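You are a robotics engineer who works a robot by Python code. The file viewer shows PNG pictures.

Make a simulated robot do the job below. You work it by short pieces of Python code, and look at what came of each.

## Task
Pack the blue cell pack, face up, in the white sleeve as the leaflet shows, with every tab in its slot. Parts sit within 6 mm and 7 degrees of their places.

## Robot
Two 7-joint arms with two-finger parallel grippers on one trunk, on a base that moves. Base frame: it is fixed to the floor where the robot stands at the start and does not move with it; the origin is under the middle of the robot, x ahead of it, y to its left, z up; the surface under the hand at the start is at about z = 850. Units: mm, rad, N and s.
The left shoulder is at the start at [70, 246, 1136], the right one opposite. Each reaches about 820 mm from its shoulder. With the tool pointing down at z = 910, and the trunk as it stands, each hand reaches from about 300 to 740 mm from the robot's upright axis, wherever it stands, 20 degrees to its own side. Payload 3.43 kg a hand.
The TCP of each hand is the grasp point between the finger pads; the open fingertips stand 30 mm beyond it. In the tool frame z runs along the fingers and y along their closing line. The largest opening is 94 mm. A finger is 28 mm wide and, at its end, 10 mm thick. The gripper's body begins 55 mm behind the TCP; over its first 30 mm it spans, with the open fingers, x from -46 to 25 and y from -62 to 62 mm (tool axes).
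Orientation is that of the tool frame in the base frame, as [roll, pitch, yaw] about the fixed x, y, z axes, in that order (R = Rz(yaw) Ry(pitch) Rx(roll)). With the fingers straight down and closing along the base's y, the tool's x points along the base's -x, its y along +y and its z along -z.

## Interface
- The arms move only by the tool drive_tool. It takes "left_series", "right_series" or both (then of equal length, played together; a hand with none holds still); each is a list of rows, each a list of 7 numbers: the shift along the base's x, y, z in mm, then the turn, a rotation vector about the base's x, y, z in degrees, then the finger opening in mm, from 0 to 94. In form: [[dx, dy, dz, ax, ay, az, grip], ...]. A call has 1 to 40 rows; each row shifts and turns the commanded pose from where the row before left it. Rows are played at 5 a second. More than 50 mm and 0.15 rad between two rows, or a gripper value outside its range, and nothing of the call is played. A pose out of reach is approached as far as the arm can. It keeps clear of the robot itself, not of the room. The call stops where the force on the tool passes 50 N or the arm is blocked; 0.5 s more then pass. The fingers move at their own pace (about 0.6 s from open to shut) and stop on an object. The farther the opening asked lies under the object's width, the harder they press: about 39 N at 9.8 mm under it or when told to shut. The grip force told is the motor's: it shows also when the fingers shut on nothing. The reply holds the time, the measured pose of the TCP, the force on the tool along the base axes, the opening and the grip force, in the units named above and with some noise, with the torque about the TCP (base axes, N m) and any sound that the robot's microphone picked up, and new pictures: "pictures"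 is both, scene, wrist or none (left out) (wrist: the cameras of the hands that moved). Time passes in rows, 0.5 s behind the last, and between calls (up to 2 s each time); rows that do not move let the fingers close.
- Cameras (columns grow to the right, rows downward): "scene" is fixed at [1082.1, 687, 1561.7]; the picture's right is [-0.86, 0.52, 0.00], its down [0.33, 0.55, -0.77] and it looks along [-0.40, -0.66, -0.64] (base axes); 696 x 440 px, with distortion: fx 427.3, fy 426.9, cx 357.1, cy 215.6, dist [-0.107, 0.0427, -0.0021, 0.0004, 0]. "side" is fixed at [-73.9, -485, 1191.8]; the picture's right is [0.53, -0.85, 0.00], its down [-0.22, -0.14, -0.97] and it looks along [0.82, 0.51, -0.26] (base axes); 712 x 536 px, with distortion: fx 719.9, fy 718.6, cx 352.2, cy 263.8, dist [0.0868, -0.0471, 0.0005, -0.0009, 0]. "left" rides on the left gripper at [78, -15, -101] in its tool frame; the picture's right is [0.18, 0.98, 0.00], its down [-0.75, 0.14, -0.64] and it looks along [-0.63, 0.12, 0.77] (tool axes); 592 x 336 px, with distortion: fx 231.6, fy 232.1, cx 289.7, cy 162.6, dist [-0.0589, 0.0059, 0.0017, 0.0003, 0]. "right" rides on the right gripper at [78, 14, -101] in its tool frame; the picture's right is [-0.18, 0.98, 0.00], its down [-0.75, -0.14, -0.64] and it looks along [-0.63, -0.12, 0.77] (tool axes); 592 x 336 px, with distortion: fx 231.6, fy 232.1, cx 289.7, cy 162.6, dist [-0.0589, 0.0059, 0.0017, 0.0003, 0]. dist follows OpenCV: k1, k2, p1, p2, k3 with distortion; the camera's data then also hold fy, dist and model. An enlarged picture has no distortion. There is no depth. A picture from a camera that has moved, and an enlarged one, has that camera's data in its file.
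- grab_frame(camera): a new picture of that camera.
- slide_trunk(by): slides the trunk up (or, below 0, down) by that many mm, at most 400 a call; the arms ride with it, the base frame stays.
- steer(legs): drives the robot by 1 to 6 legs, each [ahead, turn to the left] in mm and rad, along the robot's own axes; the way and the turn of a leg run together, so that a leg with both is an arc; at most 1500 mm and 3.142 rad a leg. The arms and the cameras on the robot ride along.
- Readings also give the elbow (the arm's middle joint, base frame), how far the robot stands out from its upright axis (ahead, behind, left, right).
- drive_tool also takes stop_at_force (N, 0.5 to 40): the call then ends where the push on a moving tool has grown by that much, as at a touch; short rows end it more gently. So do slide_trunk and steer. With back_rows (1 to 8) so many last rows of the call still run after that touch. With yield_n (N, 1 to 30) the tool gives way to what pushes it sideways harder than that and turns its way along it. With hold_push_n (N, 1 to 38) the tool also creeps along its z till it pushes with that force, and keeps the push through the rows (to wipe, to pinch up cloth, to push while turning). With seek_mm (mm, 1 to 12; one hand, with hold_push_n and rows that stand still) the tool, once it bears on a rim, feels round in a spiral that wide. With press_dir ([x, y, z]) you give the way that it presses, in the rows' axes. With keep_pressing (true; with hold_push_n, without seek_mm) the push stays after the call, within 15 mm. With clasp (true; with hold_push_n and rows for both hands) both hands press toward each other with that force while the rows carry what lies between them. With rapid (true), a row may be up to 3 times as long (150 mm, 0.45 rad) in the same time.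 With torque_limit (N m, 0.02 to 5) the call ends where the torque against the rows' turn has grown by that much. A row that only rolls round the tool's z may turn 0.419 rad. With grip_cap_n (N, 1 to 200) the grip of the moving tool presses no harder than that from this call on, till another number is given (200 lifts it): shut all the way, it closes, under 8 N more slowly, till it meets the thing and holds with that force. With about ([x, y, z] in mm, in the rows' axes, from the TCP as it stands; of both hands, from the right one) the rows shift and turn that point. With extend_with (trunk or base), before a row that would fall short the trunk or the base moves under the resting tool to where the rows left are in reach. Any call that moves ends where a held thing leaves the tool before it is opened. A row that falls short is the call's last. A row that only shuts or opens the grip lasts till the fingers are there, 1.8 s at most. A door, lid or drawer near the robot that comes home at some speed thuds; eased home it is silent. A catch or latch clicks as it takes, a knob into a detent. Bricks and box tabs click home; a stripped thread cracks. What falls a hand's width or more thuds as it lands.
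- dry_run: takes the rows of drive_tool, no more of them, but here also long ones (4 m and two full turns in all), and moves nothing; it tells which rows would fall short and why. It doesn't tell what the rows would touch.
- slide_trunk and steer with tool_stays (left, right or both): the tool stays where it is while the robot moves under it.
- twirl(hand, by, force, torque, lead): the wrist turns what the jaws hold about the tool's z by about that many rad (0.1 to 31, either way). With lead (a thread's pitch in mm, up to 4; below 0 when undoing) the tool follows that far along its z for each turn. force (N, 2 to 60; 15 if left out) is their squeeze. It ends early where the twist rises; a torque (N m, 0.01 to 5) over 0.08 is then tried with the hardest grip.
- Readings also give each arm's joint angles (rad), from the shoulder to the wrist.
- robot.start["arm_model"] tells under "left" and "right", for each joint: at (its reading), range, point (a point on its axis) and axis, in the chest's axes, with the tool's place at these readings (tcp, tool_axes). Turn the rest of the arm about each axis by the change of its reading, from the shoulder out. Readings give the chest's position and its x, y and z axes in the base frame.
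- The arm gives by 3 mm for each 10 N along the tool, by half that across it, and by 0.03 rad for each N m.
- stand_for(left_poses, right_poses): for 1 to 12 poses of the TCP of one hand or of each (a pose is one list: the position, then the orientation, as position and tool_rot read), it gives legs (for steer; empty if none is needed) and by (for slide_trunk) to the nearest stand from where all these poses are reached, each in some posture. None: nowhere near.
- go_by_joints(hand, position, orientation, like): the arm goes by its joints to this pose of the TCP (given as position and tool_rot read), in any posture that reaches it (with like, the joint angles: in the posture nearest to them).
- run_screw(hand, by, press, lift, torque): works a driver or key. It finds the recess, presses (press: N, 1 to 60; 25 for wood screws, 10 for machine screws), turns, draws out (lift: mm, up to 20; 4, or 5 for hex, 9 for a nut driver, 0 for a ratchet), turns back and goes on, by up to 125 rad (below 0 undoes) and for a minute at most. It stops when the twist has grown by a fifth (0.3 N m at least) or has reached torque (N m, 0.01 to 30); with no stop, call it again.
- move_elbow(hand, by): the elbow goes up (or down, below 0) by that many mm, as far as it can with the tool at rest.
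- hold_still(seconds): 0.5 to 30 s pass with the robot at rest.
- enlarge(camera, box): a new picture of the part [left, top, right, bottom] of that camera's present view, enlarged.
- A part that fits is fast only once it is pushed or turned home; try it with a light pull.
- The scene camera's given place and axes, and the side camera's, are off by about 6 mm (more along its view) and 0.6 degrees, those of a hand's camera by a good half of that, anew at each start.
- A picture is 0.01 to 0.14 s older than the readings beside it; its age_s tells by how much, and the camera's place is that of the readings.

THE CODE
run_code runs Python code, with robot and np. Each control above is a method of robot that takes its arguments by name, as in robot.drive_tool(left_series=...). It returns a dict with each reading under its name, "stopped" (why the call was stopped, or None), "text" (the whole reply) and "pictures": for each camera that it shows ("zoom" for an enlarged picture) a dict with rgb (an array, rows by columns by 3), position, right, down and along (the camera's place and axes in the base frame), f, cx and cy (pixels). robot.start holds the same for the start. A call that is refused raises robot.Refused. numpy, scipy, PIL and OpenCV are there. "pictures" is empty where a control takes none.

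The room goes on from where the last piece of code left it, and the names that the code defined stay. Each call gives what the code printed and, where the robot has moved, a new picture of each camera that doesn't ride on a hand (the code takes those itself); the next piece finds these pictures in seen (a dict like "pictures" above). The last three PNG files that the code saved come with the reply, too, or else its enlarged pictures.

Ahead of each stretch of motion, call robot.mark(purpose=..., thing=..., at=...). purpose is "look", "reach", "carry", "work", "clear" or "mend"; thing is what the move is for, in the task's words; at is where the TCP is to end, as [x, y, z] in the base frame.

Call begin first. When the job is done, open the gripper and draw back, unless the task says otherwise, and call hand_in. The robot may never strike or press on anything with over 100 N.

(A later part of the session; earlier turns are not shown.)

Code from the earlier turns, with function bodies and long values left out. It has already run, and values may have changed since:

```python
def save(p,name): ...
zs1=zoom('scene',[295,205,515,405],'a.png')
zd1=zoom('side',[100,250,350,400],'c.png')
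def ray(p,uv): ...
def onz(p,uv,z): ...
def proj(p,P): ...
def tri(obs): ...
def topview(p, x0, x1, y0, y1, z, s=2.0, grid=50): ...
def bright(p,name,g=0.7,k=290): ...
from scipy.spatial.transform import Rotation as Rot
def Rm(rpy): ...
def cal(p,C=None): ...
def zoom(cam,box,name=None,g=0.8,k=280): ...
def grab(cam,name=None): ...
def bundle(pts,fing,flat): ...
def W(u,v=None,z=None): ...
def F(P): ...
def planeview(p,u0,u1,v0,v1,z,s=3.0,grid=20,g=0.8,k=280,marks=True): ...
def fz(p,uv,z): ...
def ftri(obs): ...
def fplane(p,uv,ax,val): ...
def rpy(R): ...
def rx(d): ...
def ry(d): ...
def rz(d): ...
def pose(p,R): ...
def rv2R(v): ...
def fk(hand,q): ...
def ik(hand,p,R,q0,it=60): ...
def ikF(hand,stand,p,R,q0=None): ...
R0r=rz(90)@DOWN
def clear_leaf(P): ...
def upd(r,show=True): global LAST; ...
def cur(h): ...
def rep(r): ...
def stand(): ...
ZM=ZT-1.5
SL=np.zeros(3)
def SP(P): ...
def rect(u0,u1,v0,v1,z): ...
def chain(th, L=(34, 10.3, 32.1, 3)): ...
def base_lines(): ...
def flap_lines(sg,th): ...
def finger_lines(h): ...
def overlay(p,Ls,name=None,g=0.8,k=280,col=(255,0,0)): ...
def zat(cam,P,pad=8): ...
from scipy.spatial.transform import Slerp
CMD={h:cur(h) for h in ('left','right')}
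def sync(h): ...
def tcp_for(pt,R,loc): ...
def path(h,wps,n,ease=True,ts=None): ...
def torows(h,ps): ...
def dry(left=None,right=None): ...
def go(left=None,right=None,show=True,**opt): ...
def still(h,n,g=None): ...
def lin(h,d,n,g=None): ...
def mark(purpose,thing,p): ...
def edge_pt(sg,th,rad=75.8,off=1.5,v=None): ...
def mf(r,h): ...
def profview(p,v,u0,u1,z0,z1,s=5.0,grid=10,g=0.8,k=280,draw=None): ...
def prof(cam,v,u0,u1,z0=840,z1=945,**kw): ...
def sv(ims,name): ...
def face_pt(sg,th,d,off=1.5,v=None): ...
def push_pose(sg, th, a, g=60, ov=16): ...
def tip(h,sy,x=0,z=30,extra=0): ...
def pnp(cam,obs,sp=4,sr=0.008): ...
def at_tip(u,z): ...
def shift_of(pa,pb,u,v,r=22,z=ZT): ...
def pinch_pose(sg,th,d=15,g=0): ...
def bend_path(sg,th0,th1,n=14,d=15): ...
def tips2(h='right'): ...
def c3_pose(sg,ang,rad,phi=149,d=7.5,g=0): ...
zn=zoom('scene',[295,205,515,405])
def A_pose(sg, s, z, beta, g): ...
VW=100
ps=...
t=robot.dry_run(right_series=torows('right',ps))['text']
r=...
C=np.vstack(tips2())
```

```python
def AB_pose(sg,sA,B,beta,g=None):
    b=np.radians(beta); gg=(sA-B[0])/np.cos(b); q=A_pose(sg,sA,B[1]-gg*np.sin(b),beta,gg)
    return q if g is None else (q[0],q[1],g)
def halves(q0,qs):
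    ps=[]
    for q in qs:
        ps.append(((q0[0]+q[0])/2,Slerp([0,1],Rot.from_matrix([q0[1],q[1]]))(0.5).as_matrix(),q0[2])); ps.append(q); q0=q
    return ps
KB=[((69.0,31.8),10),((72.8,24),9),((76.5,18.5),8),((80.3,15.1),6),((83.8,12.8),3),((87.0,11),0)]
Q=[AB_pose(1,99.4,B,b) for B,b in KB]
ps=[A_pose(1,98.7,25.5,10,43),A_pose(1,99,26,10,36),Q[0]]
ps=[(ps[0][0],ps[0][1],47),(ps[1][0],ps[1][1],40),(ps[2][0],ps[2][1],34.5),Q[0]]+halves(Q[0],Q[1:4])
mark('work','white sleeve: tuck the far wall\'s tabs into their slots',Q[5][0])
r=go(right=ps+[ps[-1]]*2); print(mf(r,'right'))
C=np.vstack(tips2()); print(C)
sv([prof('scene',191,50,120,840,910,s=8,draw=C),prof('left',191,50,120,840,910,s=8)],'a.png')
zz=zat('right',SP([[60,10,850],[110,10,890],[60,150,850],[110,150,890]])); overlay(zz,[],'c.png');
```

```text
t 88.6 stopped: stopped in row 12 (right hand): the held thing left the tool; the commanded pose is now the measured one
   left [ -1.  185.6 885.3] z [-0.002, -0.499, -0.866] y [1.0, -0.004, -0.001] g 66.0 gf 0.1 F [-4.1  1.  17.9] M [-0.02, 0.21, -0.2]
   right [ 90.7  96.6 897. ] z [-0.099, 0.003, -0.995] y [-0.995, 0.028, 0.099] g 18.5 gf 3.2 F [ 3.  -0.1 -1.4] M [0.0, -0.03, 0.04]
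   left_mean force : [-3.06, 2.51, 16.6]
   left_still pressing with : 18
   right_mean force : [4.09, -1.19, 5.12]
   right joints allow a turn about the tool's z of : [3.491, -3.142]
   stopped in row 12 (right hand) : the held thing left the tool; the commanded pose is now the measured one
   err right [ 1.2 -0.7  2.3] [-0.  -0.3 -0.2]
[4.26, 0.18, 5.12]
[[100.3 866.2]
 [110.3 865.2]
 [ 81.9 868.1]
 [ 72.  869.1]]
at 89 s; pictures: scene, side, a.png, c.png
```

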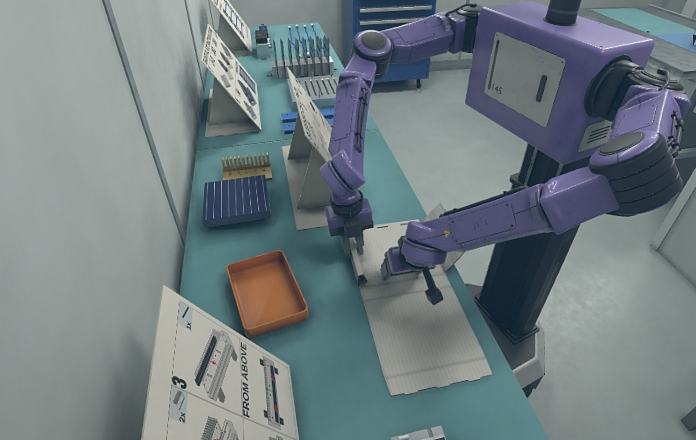

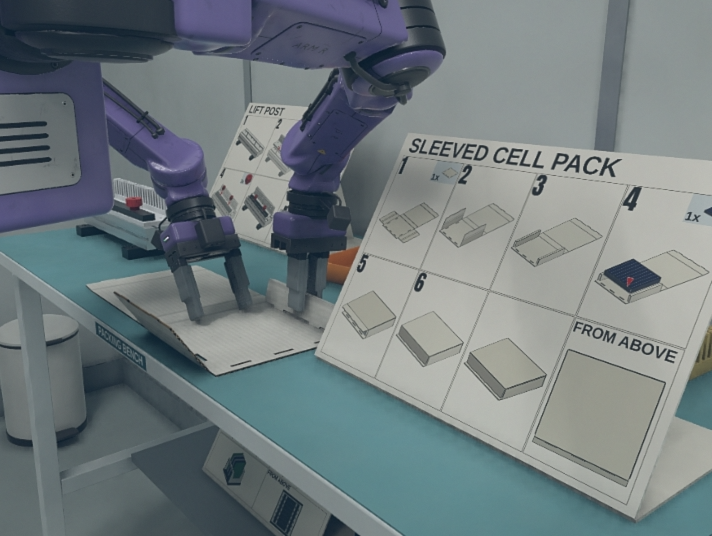

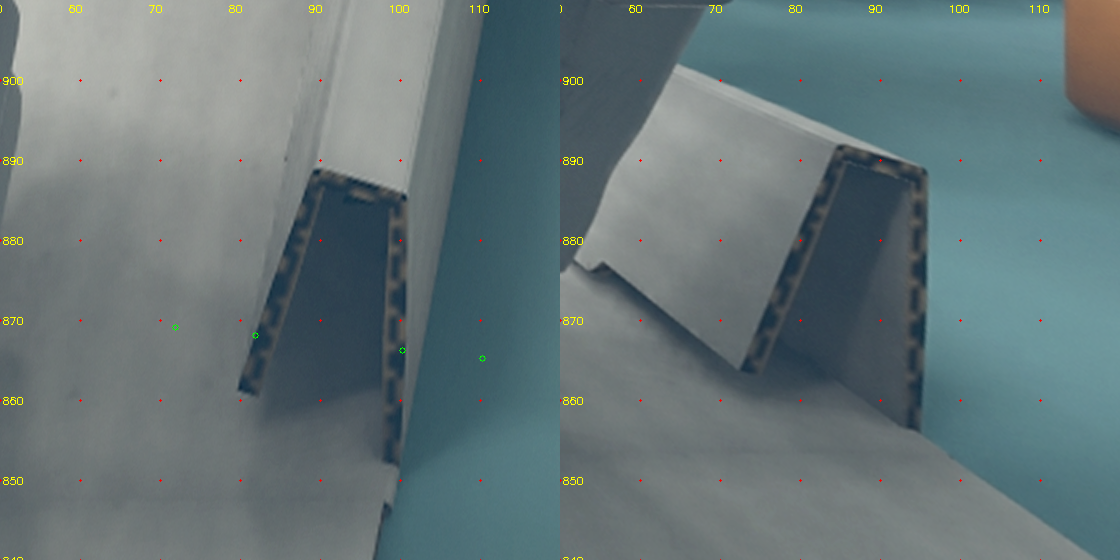

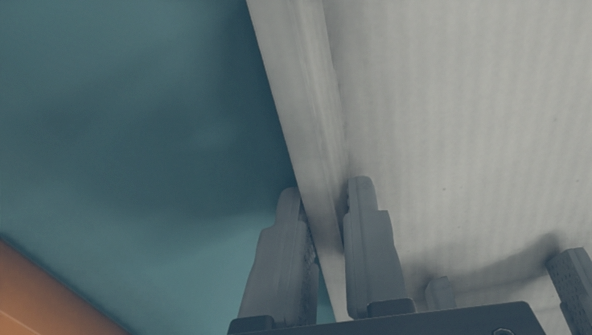

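```python
CMD['right']=(CMD['right'][0],CMD['right'][1],19.2)
Q2=[AB_pose(1,99.5,(83.8,13.0),3),AB_pose(1,99.7,(87.1,10),0)]
ps=halves(CMD['right'],Q2)
ps+=[(ps[-1][0]+[0,0,-z],ps[-1][1],ps[-1][2]) for z in (1.5,3,4,4,4)]
r=go(right=ps); print(mf(r,'right') if 'right_mean force' in r else '')
C=np.vstack(tips2()); print(C)
sv([prof('scene',191,50,120,840,910,s=8,draw=C),prof('left',191,50,120,840,910,s=8)],'a.png')
zz=zat('side',SP([[60,40,850],[110,40,890],[60,200,850],[110,200,890]])); overlay(zz,[],'b.png')
zz=zat('right',SP([[60,10,850],[110,10,890],[60,150,850],[110,150,890]])); overlay(zz,[],'c.png');
```

```text
t 90.5 stopped: None
   left [ -1.1 185.7 885.3] z [-0.001, -0.501, -0.865] y [1.0, -0.004, 0.001] g 66.0 gf 0.1 F [-1.1  1.4 18.4] M [-0.05, 0.21, -0.23]
   right [ 89.6  98.8 890.7] z [-0.007, 0.002, -1.0] y [-1.0, 0.028, 0.007] g 13.6 gf 3.9 F [0.2 0.9 7.1] M [0.04, -0.04, -0.02]
   left_mean force : [-0.37, 0.72, 18.18]
   left_still pressing with : 18
   right_mean force : [1.38, 0.35, 6.18]
   right joints allow a turn about the tool's z of : [3.491, -3.142]
   heard : click, click
   err right [-0.4  1.4  3.9] [ 0.1  0.4 -0.2]
[1.2, 0.77, 6.18]
[[ 99.6 860.7]
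 [109.6 860.6]
 [ 86.  860.7]
 [ 76.  860.8]]
at 91 s; pictures: scene, side, a.png, b.png, c.png
```

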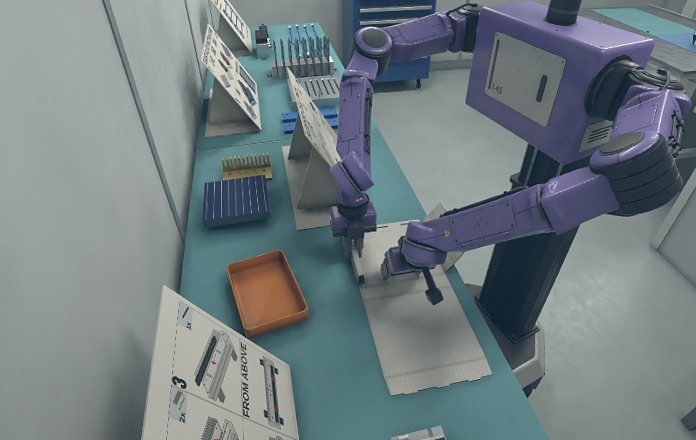

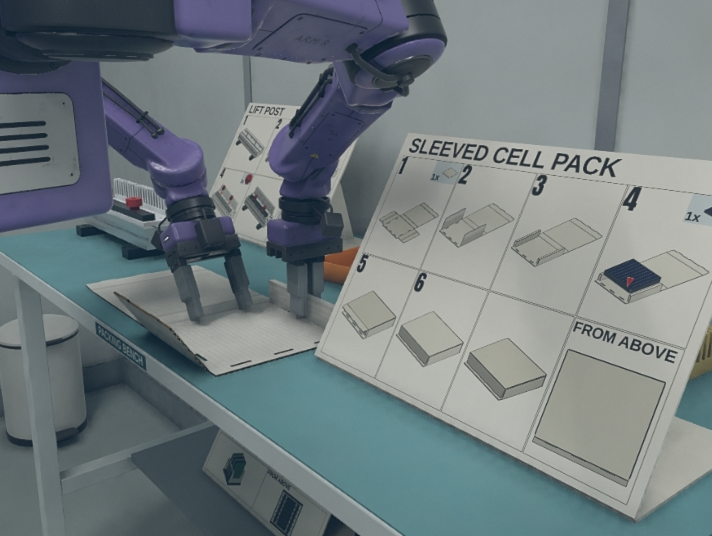

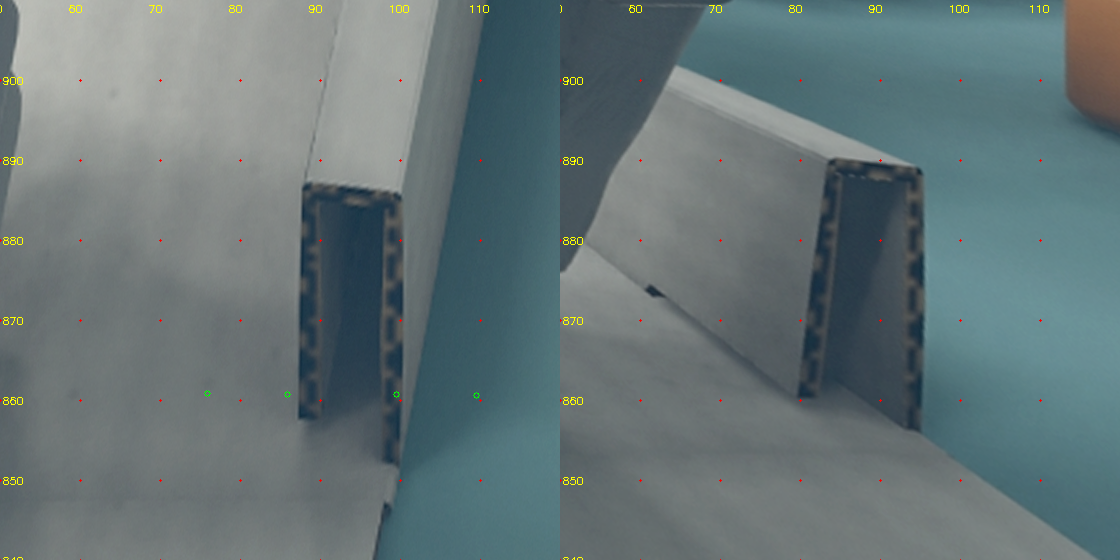

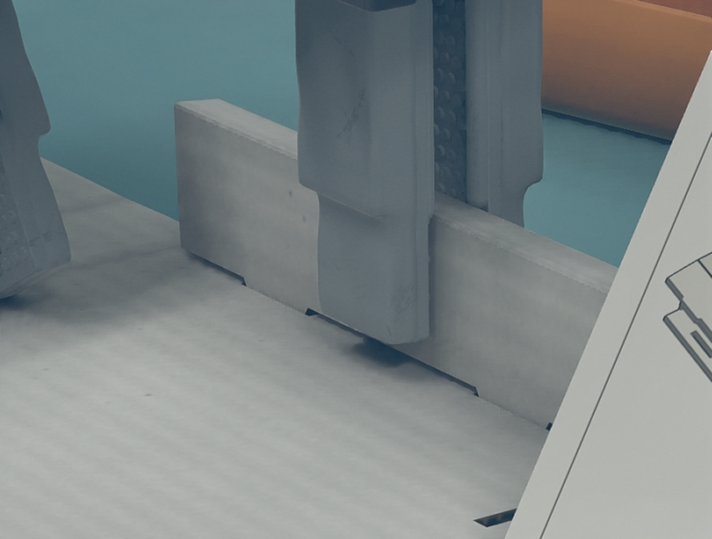

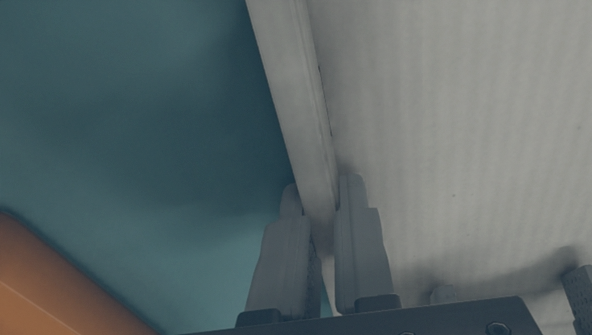

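```python
ps=lin('right',[0.5,0,-5],3)
r=go(right=ps+[ps[-1]]*2); print(mf(r,'right') if 'right_mean force' in r else '')
i1=prof('scene',191,70,120,840,900,s=10)
mark('clear','white sleeve: far side wall',cur('right')[0]+[0,0,40])
ps=lin('right',[0,0,7],1)+lin('right',[0,0,11],1,26)+lin('right',[0,0,20],1,34)
r=go(right=ps)
sv([i1,prof('scene',191,70,120,840,900,s=10)],'a.png')
zz=zat('side',SP([[60,40,850],[110,40,890],[60,200,850],[110,200,890]])); overlay(zz,[],'b.png')
sv([prof('side',16,-160,-50),prof('left',191,-160,-50)],'c.png')
```

```text
t 91.6 stopped: None
   left [ -1.1 185.7 885.3] z [0.001, -0.499, -0.866] y [1.0, -0.003, 0.002] g 66.0 gf 0.1 F [ 1.   1.7 18.1] M [0.02, 0.25, -0.24]
   right [ 89.6  98.8 890.2] z [-0.007, 0.001, -1.0] y [-1.0, 0.027, 0.007] g 13.7 gf 4.2 F [ 1.3 -1.8 17.1] M [-0.04, 0.02, 0.02]
   left_mean force : [1.92, 0.82, 16.98]
   left_still pressing with : 18
   right_mean force : [-0.13, -1.22, 16.76]
   right joints allow a turn about the tool's z of : [3.491, -3.142]
   err right [-0.8  1.4  8.4] [ 0.1  0.4 -0.1]
[0.27, -1.2, 16.76]
t 92.7 stopped: None
   left [ -1.1 185.8 885.5] z [0.001, -0.506, -0.863] y [1.0, 0.0, 0.001] g 66.0 gf 0.0 F [-2.4  0.5 20.1] M [-0.04, 0.27, -0.19]
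   right [ 89.6  99.6 900.6] z [-0.007, 0.003, -1.0] y [-1.0, 0.025, 0.007] g 35.5 gf 4.7 F [-0.3  0.8 -3.4] M [-0.02, 0.06, 0.01]
   left_still pressing with : 18
   right joints allow a turn about the tool's z of : [3.491, -3.142]
   err right [-0.9  2.3 -1.2] [ 0.2  0.4 -0. ]
at 93 s; pictures: scene, side, a.png, b.png, c.png
```

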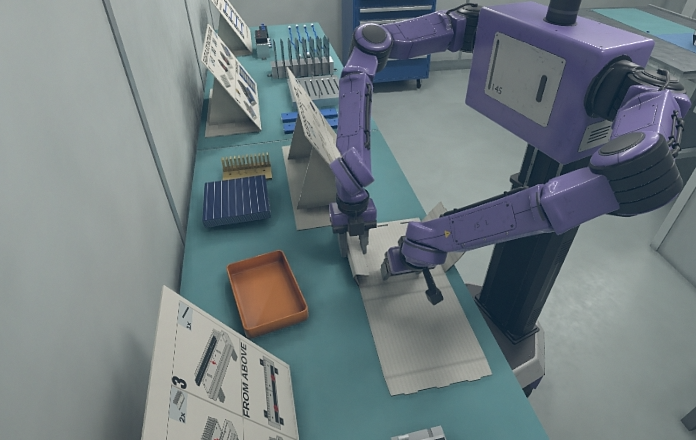

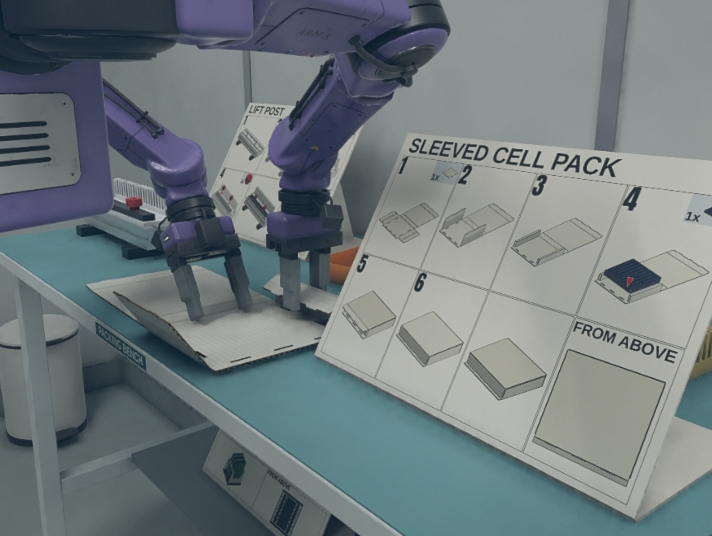

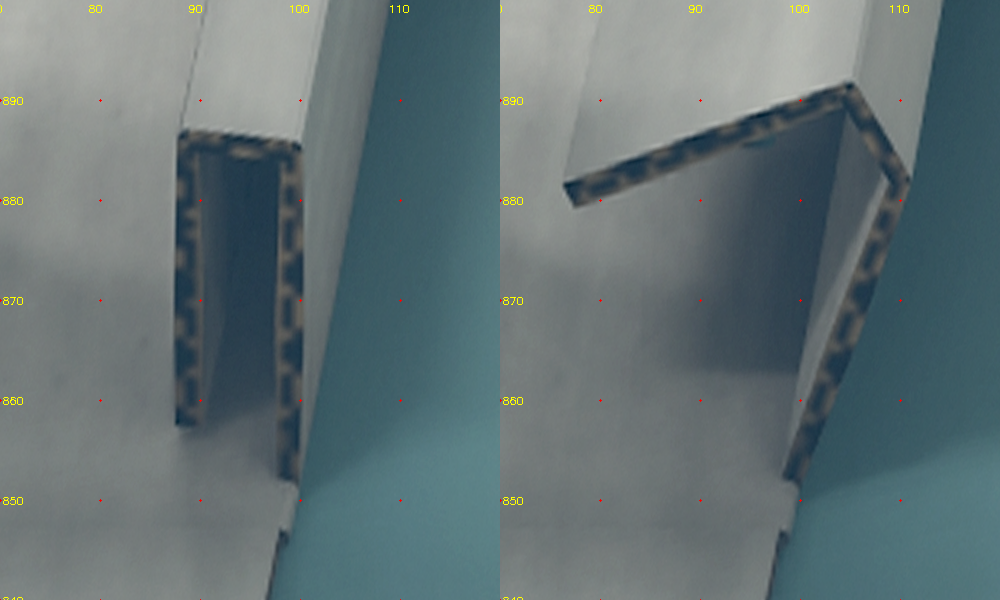

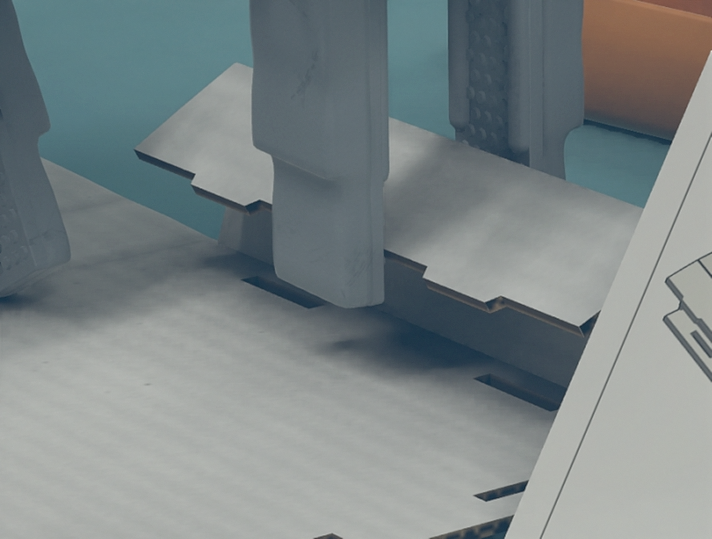

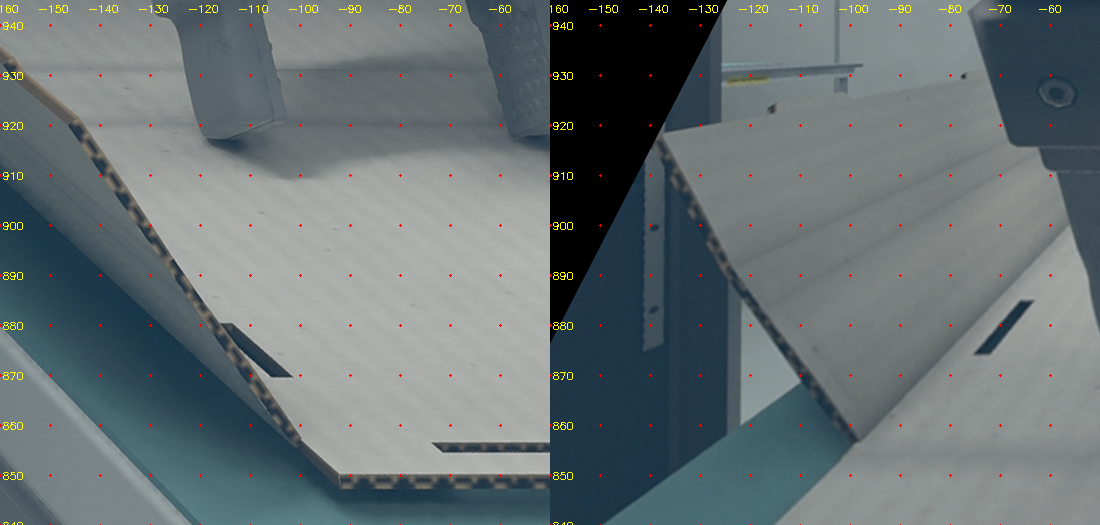

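```python
ps=path('right',[A_pose(1,98.5,25,10,50)],4); ps=[(p,R,g) for (p,R,_),g in zip(ps,(40,45,50,50))]
mark('mend','white sleeve: far side wall',Q[5][0])
r=go(right=ps)
C=np.vstack(tips2()); print(C)
sv([prof('scene',191,30,140,draw=C),prof('side',16,-160,-50)],'a.png')
def sleeve_fit():
    zn=zoom('scene',[295,205,515,405]); zdn=zoom('side',[100,250,350,400]); A=[];b=[]
    for pa,pb,u,v in ((zs1,zn,85,445),(zs1,zn,-85,445),(zd1,zdn,-52,14),(zd1,zdn,-15,14)):
        du,dv,m=shift_of(pa,pb,u,v); print('   ',u,v,du,dv,m)
        if m>0.75: A+=[[1,0,-v],[0,1,u]]; b+=[du,dv]
    x=np.linalg.lstsq(np.array(A,float),np.array(b),rcond=None)[0]; x[2]=np.degrees(x[2]); print('SL',np.round(x,2).tolist()); return x
sleeve_fit();
```

```text
t 93.9 stopped: None
   left [ -1.  185.7 885.3] z [0.001, -0.504, -0.864] y [1.0, -0.0, 0.001] g 66.0 gf 0.1 F [-3.5  0.4 19.7] M [-0.01, 0.24, -0.18]
   right [ 76.6  98.5 909.5] z [-0.174, 0.008, -0.985] y [-0.984, 0.025, 0.174] g 50.9 gf 2.1 F [4.4 0.2 0.4] M [0.01, -0.15, -0.02]
   left_still pressing with : 18
   right joints allow a turn about the tool's z of : [3.491, -3.142]
   err right [ 0.9  0.8 -0.2] [ 0.2 -0.  -0.1]
[[ 99.8 875.5]
 [109.7 873.8]
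 [ 49.7 884.4]
 [ 39.9 886.1]]
    85 445 5.0 -2.3 0.96
    -85 445 5.0 2.0 0.96
    -52 14 -6.3 1.3 0.97
    -15 14 -6.7 0.0 0.97
SL [-6.85, -0.2, -1.52]
at 94 s; pictures: scene, side, a.png
```

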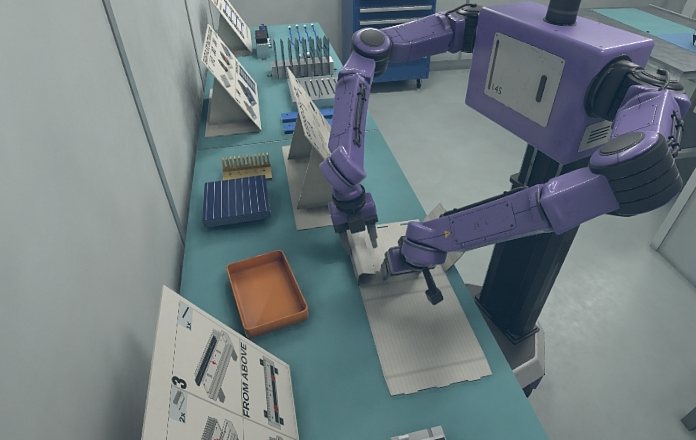

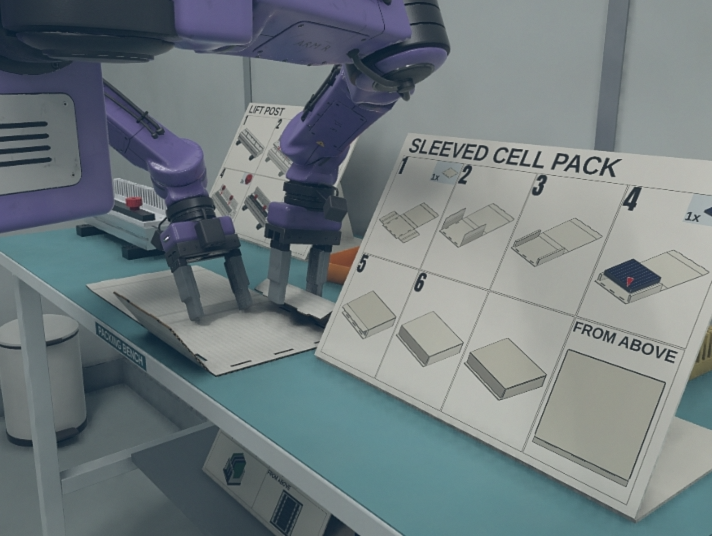

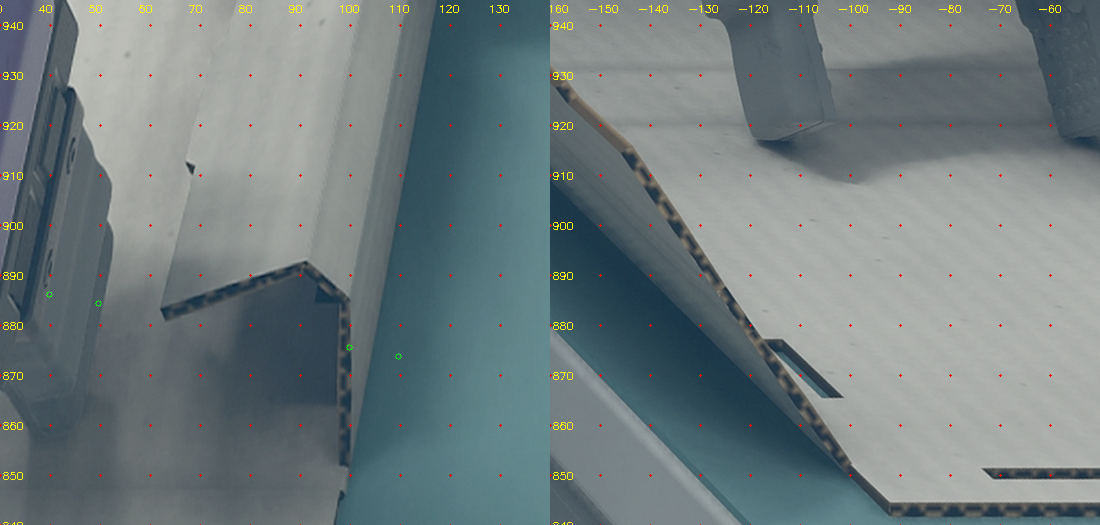

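```python
SL[:]=(-6.85,-0.2,-1.52)
def run(h,ps,**opt):
    # plays rows; goes on if only the grip load eased
    import re
    while ps:
        r=go(**{h:ps},show=False,**opt)
        if 'heard' in r: print('heard',r['heard'])
        if r['stopped'] and 'held thing left' in r['stopped']:
            k=int(re.search(r'row (\d+)',r['stopped']).group(1)); print('eased in row',k); CMD[h]=(CMD[h][0],CMD[h][1],ps[min(k,len(ps))-1][2]); ps=ps[k:] if k<len(ps) else []
        else: break
    rep(r); return r
def lean_pose(sg,Y,press=3,g=12.6):
    y=np.radians(Y); l=9.5+0.15*max(Y,0)-press
    return A_pose(sg,99.3+1.2*np.cos(y)-l*np.sin(y),1.2*np.sin(y)+l*np.cos(y),-Y,g)
KB=[((69.8,33.0),10),((73.6,24.5),9),((77.3,18.5),8),((81.1,14.5),6),((84.6,12),3),((87.9,9.5),0)]
Q=[AB_pose(1,sA,B,b) for (B,b),sA in zip(KB,(100,100,100.1,100.2,100.3,100.5))]
ps=[A_pose(1,99.5,27,10,43),A_pose(1,99.8,27.7,10,36),Q[0]]
ps=[(ps[0][0],ps[0][1],47),(ps[1][0],ps[1][1],40),(ps[2][0],ps[2][1],34.5),Q[0]]+halves(Q[0],Q[1:])
ps+=[lean_pose(1,Y) for Y in (2,7,13,19,22,22,22)]
mark('work','white sleeve: tuck the far wall\'s tabs into their slots',Q[5][0])
r=run('right',ps); print(mf(r,'right') if 'right_mean force' in r else '')
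C=np.vstack(tips2()); print(C)
sv([prof('scene',191,60,120,840,900,s=9,draw=C),prof('left',191,60,120,840,900,s=9)],'a.png')
zz=zat('side',SP([[60,40,850],[110,40,890],[60,200,850],[110,200,890]])); overlay(zz,[],'b.png');
```

```text
t 98.8 stopped: None
   left [ -1.1 185.6 885.3] z [0.001, -0.504, -0.864] y [1.0, -0.0, 0.001] g 66.0 gf 0.0 F [-2.4  0.3 19.1] M [-0.03, 0.18, -0.15]
   right [ 77.2  99.1 886.4] z [0.37, -0.006, -0.929] y [-0.929, 0.027, -0.37] g 13.7 gf 3.5 F [5.6 1.7 3.1] M [-0.0, 0.01, 0.0]
   left_mean force : [-2.29, 1.65, 18.86]
   left_still pressing with : 18
   right_mean force : [5.61, -1.6, 3.35]
   right joints allow a turn about the tool's z of : [2.443, -3.491]
[5.83, 0.27, 3.35]
[[ 98.8 861.1]
 [108.1 864.8]
 [ 86.1 856. ]
 [ 76.8 852.3]]
at 99 s; pictures: scene, side, a.png, b.png
```

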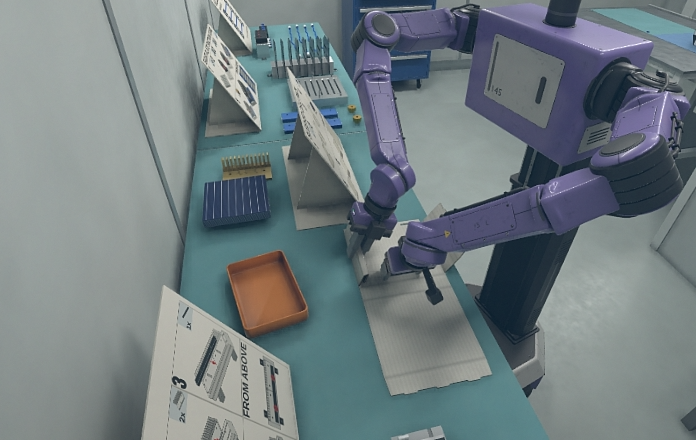

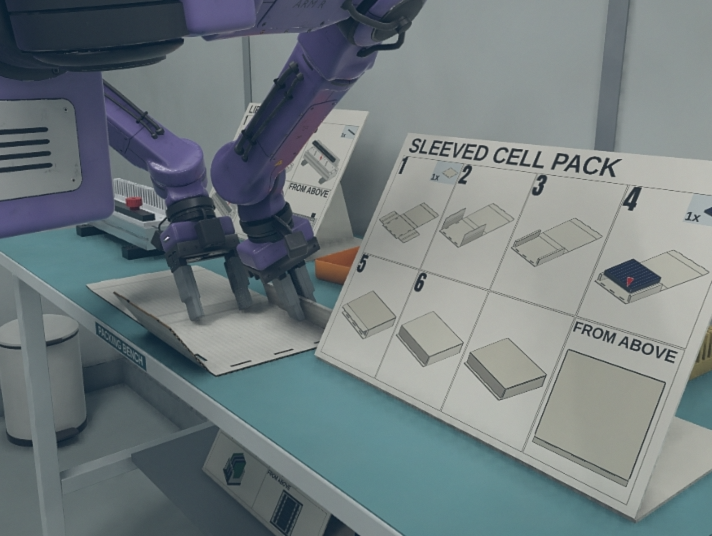

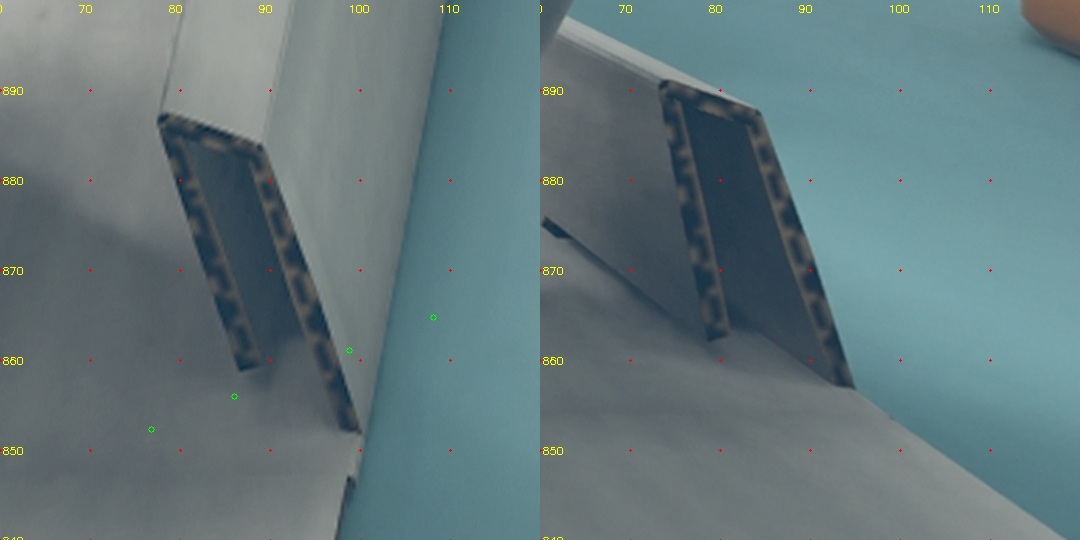

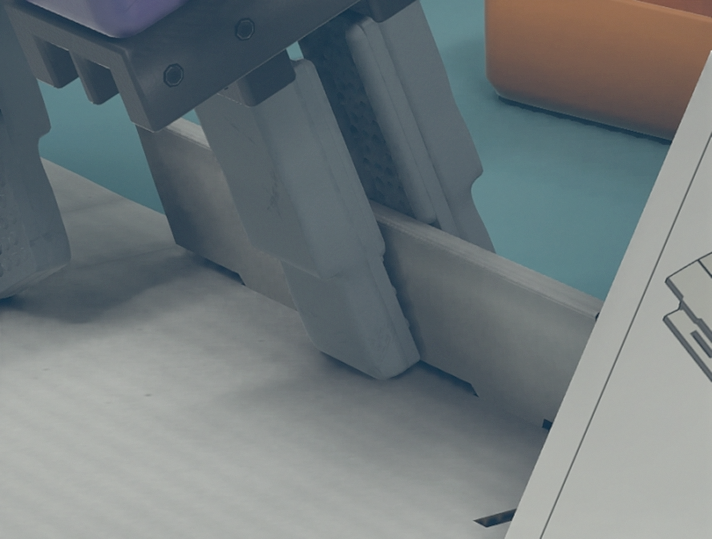

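```python
zz=zat('side',SP([[80,125,848],[95,125,862],[80,170,848],[95,170,862]]),3); overlay(zz,[],'a.png',0.7,300)
zz=zat('left',SP([[80,125,848],[95,125,862],[80,170,848],[95,170,862]]),8); overlay(zz,[],'b.png',0.6,360)
zz=zat('right',SP([[70,35,848],[95,35,862],[70,90,848],[95,90,862]]),8); overlay(zz,base_lines(),'c.png',0.6,330);
```

```text
at 99 s; pictures: a.png, b.png, c.png
```

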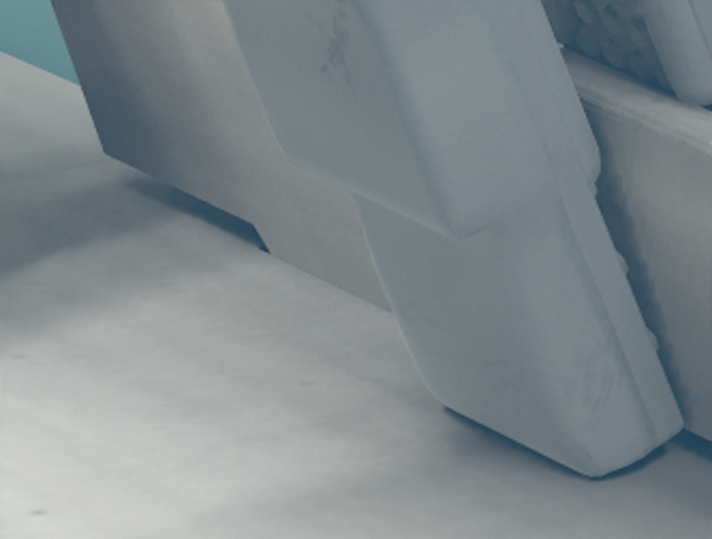

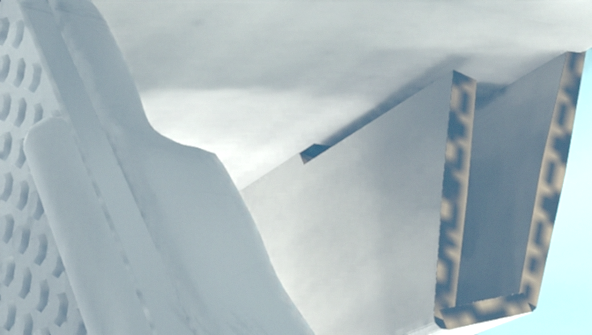

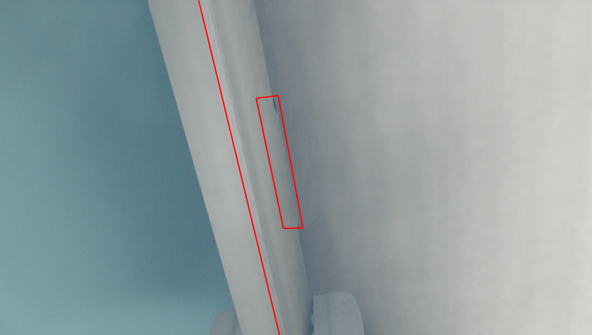

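```python
ps=lin('right',[2.5,0,0],4)
r=run('right',ps+[ps[-1]]*2); print(mf(r,'right') if 'right_mean force' in r else '')
C=np.vstack(tips2()); print(C)
sv([prof('scene',191,60,120,840,900,s=9,draw=C),prof('left',191,60,120,840,900,s=9)],'a.png')
zz=zat('side',SP([[60,40,850],[110,40,890],[60,200,850],[110,200,890]])); overlay(zz,[],'b.png')
zz=zat('left',SP([[80,125,848],[95,125,862],[80,170,848],[95,170,862]]),8); overlay(zz,[],'c.png',0.6,360);
```

```text
t 100.1 stopped: None
   left [ -1.1 185.6 885.3] z [0.0, -0.504, -0.864] y [1.0, -0.002, 0.001] g 66.0 gf 0.0 F [-1.8  0.3 18.5] M [-0.04, 0.21, -0.21]
   right [ 77.2  99.  886.4] z [0.365, -0.006, -0.931] y [-0.931, 0.028, -0.365] g 13.7 gf 3.2 F [2.8 1.1 3.8] M [0.04, 0.03, 0.02]
   left_mean force : [-1.07, 1.09, 17.98]
   left_still pressing with : 18
   right_mean force : [3.21, 0.55, 3.66]
   right joints allow a turn about the tool's z of : [2.443, -3.491]
[2.87, 1.55, 3.66]
[[ 98.7 861. ]
 [108.  864.6]
 [ 86.  856. ]
 [ 76.7 852.3]]
at 100 s; pictures: scene, side, a.png, b.png, c.png
```

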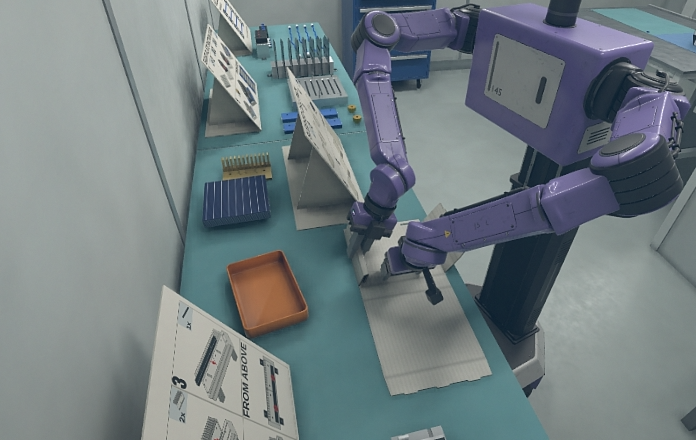

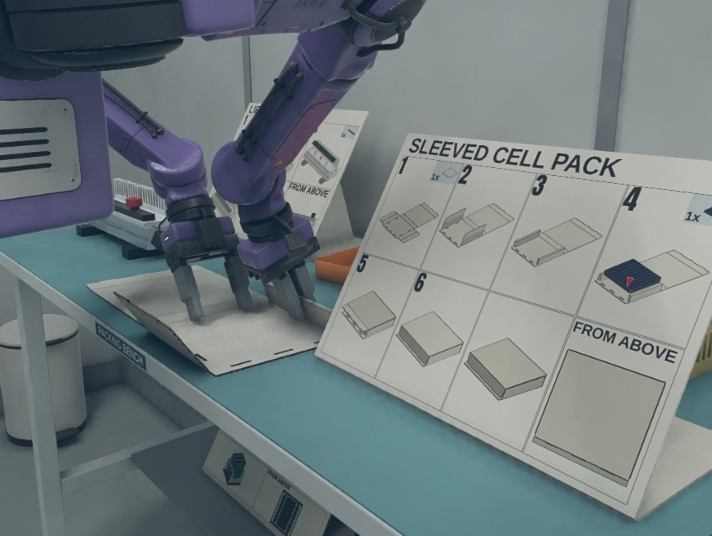

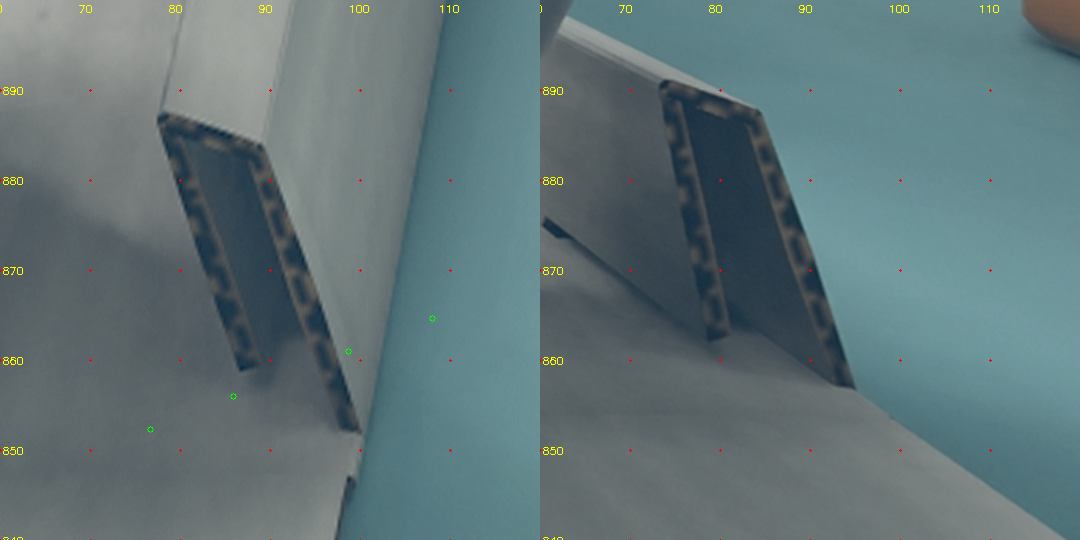

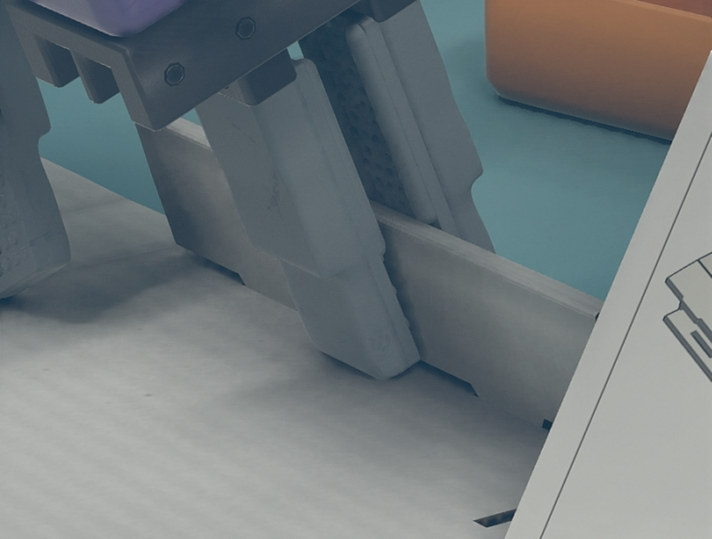

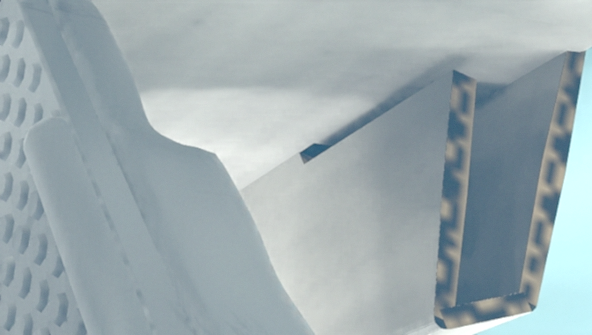

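```python
ps=[(p,R,9.2) for p,R,g in lin('right',[3,0,0.5],4)]
r=run('right',ps+[ps[-1]]*2); print(mf(r,'right') if 'right_mean force' in r else '')
C=np.vstack(tips2()); print(C)
sv([prof('scene',191,60,120,840,900,s=9,draw=C),prof('left',191,60,120,840,900,s=9)],'a.png')
zz=zat('side',SP([[60,40,850],[110,40,890],[60,200,850],[110,200,890]])); overlay(zz,[],'b.png')
zz=zat('left',SP([[80,125,848],[95,125,862],[80,170,848],[95,170,862]]),8); overlay(zz,[],'c.png',0.6,360);
```

```text
t 101.7 stopped: None
   left [ -1.1 185.6 885.3] z [0.0, -0.504, -0.864] y [1.0, -0.002, 0.001] g 66.0 gf 0.1 F [-0.8 -0.6 18.6] M [-0.02, 0.25, -0.21]
   right [ 79.7 100.3 888.2] z [0.369, -0.009, -0.93] y [-0.929, 0.027, -0.369] g 12.5 gf 13.4 F [-1.  -0.7  4.9] M [-0.04, 0.03, 0.04]
   left_mean force : [-0.44, 1.41, 17.45]
   left_still pressing with : 18
   right_mean force : [0.65, -0.77, 5.02]
   right joints allow a turn about the tool's z of : [2.443, -3.491]
[0.86, -0.52, 5.02]
[[100.8 862.6]
 [110.1 866.3]
 [ 89.2 858. ]
 [ 79.9 854.3]]
at 102 s; pictures: scene, side, a.png, b.png, c.png
```

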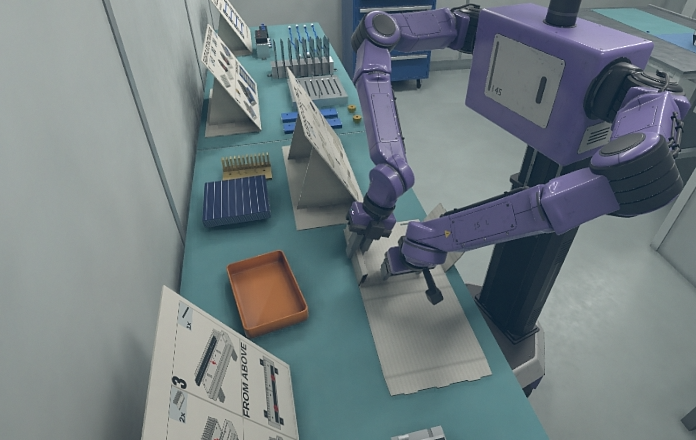

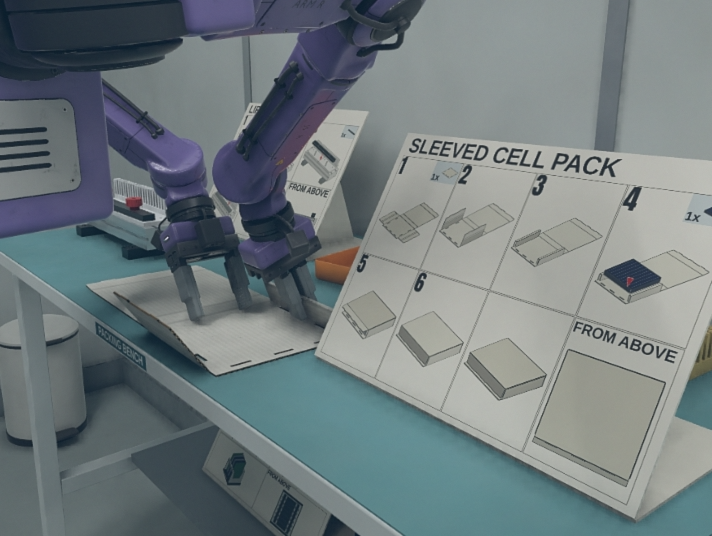

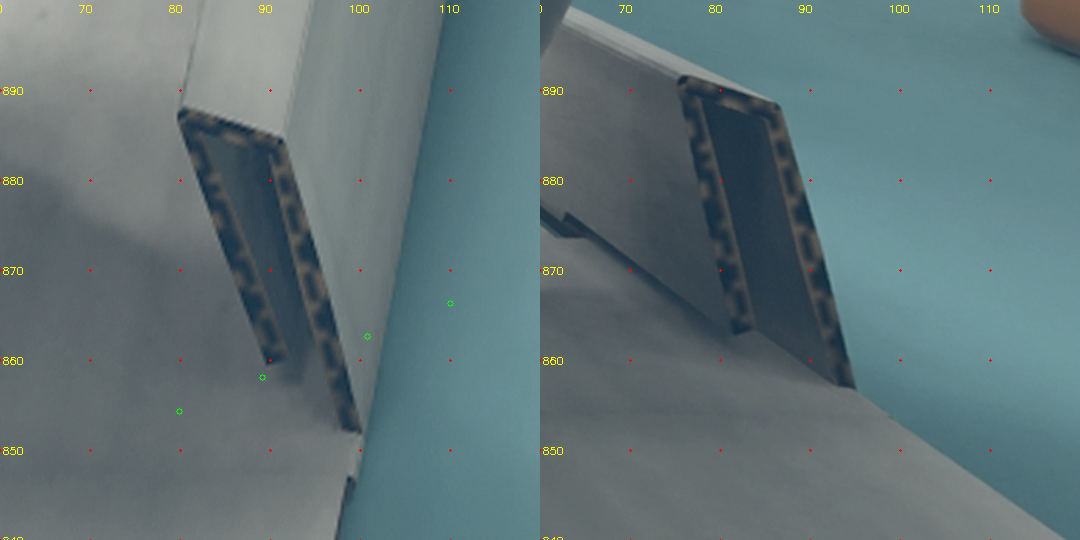

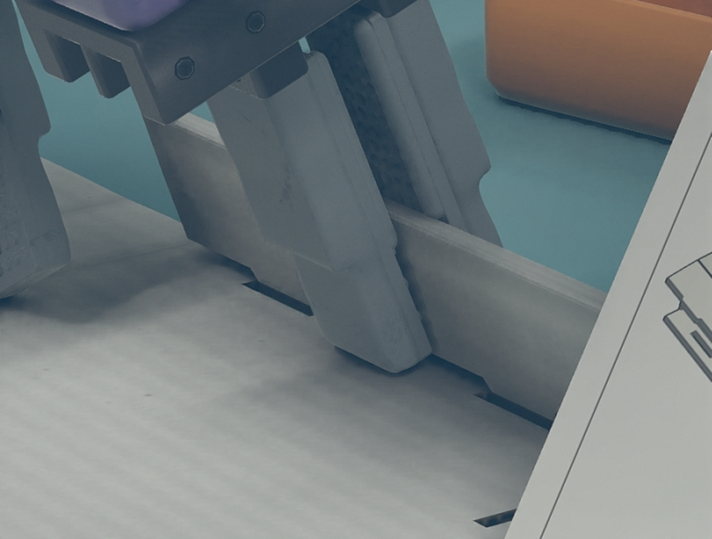

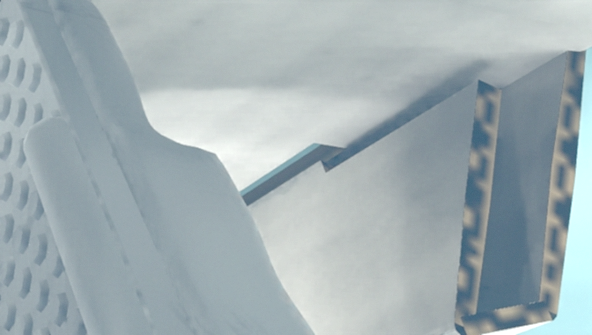

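```python
ps=[]
for Y,l in ((18,12),(12,14),(6,16.5),(1,18.5),(0,19),(0,19)):
    y=np.radians(Y); ps.append(A_pose(1,99.3+1.0*np.cos(y)-l*np.sin(y)+0.12*Y,1.2*np.sin(y)+l*np.cos(y),-Y,12.6))
r=run('right',ps+[ps[-1]]); print(mf(r,'right') if 'right_mean force' in r else '')
def look_far():
    C=np.vstack(tips2()); print(C.tolist().__repr__()[:0],np.round(C,1).tolist())
    sv([prof('scene',191,60,120,840,900,s=9,draw=C),prof('left',191,60,120,840,900,s=9)],'a.png')
    zz=zat('side',SP([[60,40,850],[110,40,890],[60,200,850],[110,200,890]])); overlay(zz,[],'b.png')
    zz=zat('left',SP([[80,125,848],[95,125,862],[80,170,848],[95,170,862]]),8); overlay(zz,[],'c.png',0.6,360)
look_far()
```

```text
t 104.1 stopped: None
   left [ -1.1 185.1 885.4] z [-0.003, -0.506, -0.863] y [1.0, -0.004, -0.001] g 65.9 gf 0.0 F [-3.7 -2.6 17.4] M [-0.06, 0.21, -0.19]
   right [ 88.5  98.1 899.6] z [-0.006, 0.005, -1.0] y [-1.0, 0.027, 0.007] g 13.3 gf 3.4 F [ 2.5 -0.6  0. ] M [-0.0, -0.09, -0.09]
   left_mean force : [-3.55, -0.48, 18.2]
   left_still pressing with : 18
   right_mean force : [2.32, -0.45, -0.59]
   right joints allow a turn about the tool's z of : [3.491, -3.142]
[2.34, 0.31, -0.59]
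 [[99.2, 869.6], [109.2, 869.5], [85.9, 869.6], [75.9, 869.7]]
at 104 s; pictures: scene, side, a.png, b.png, c.png
```

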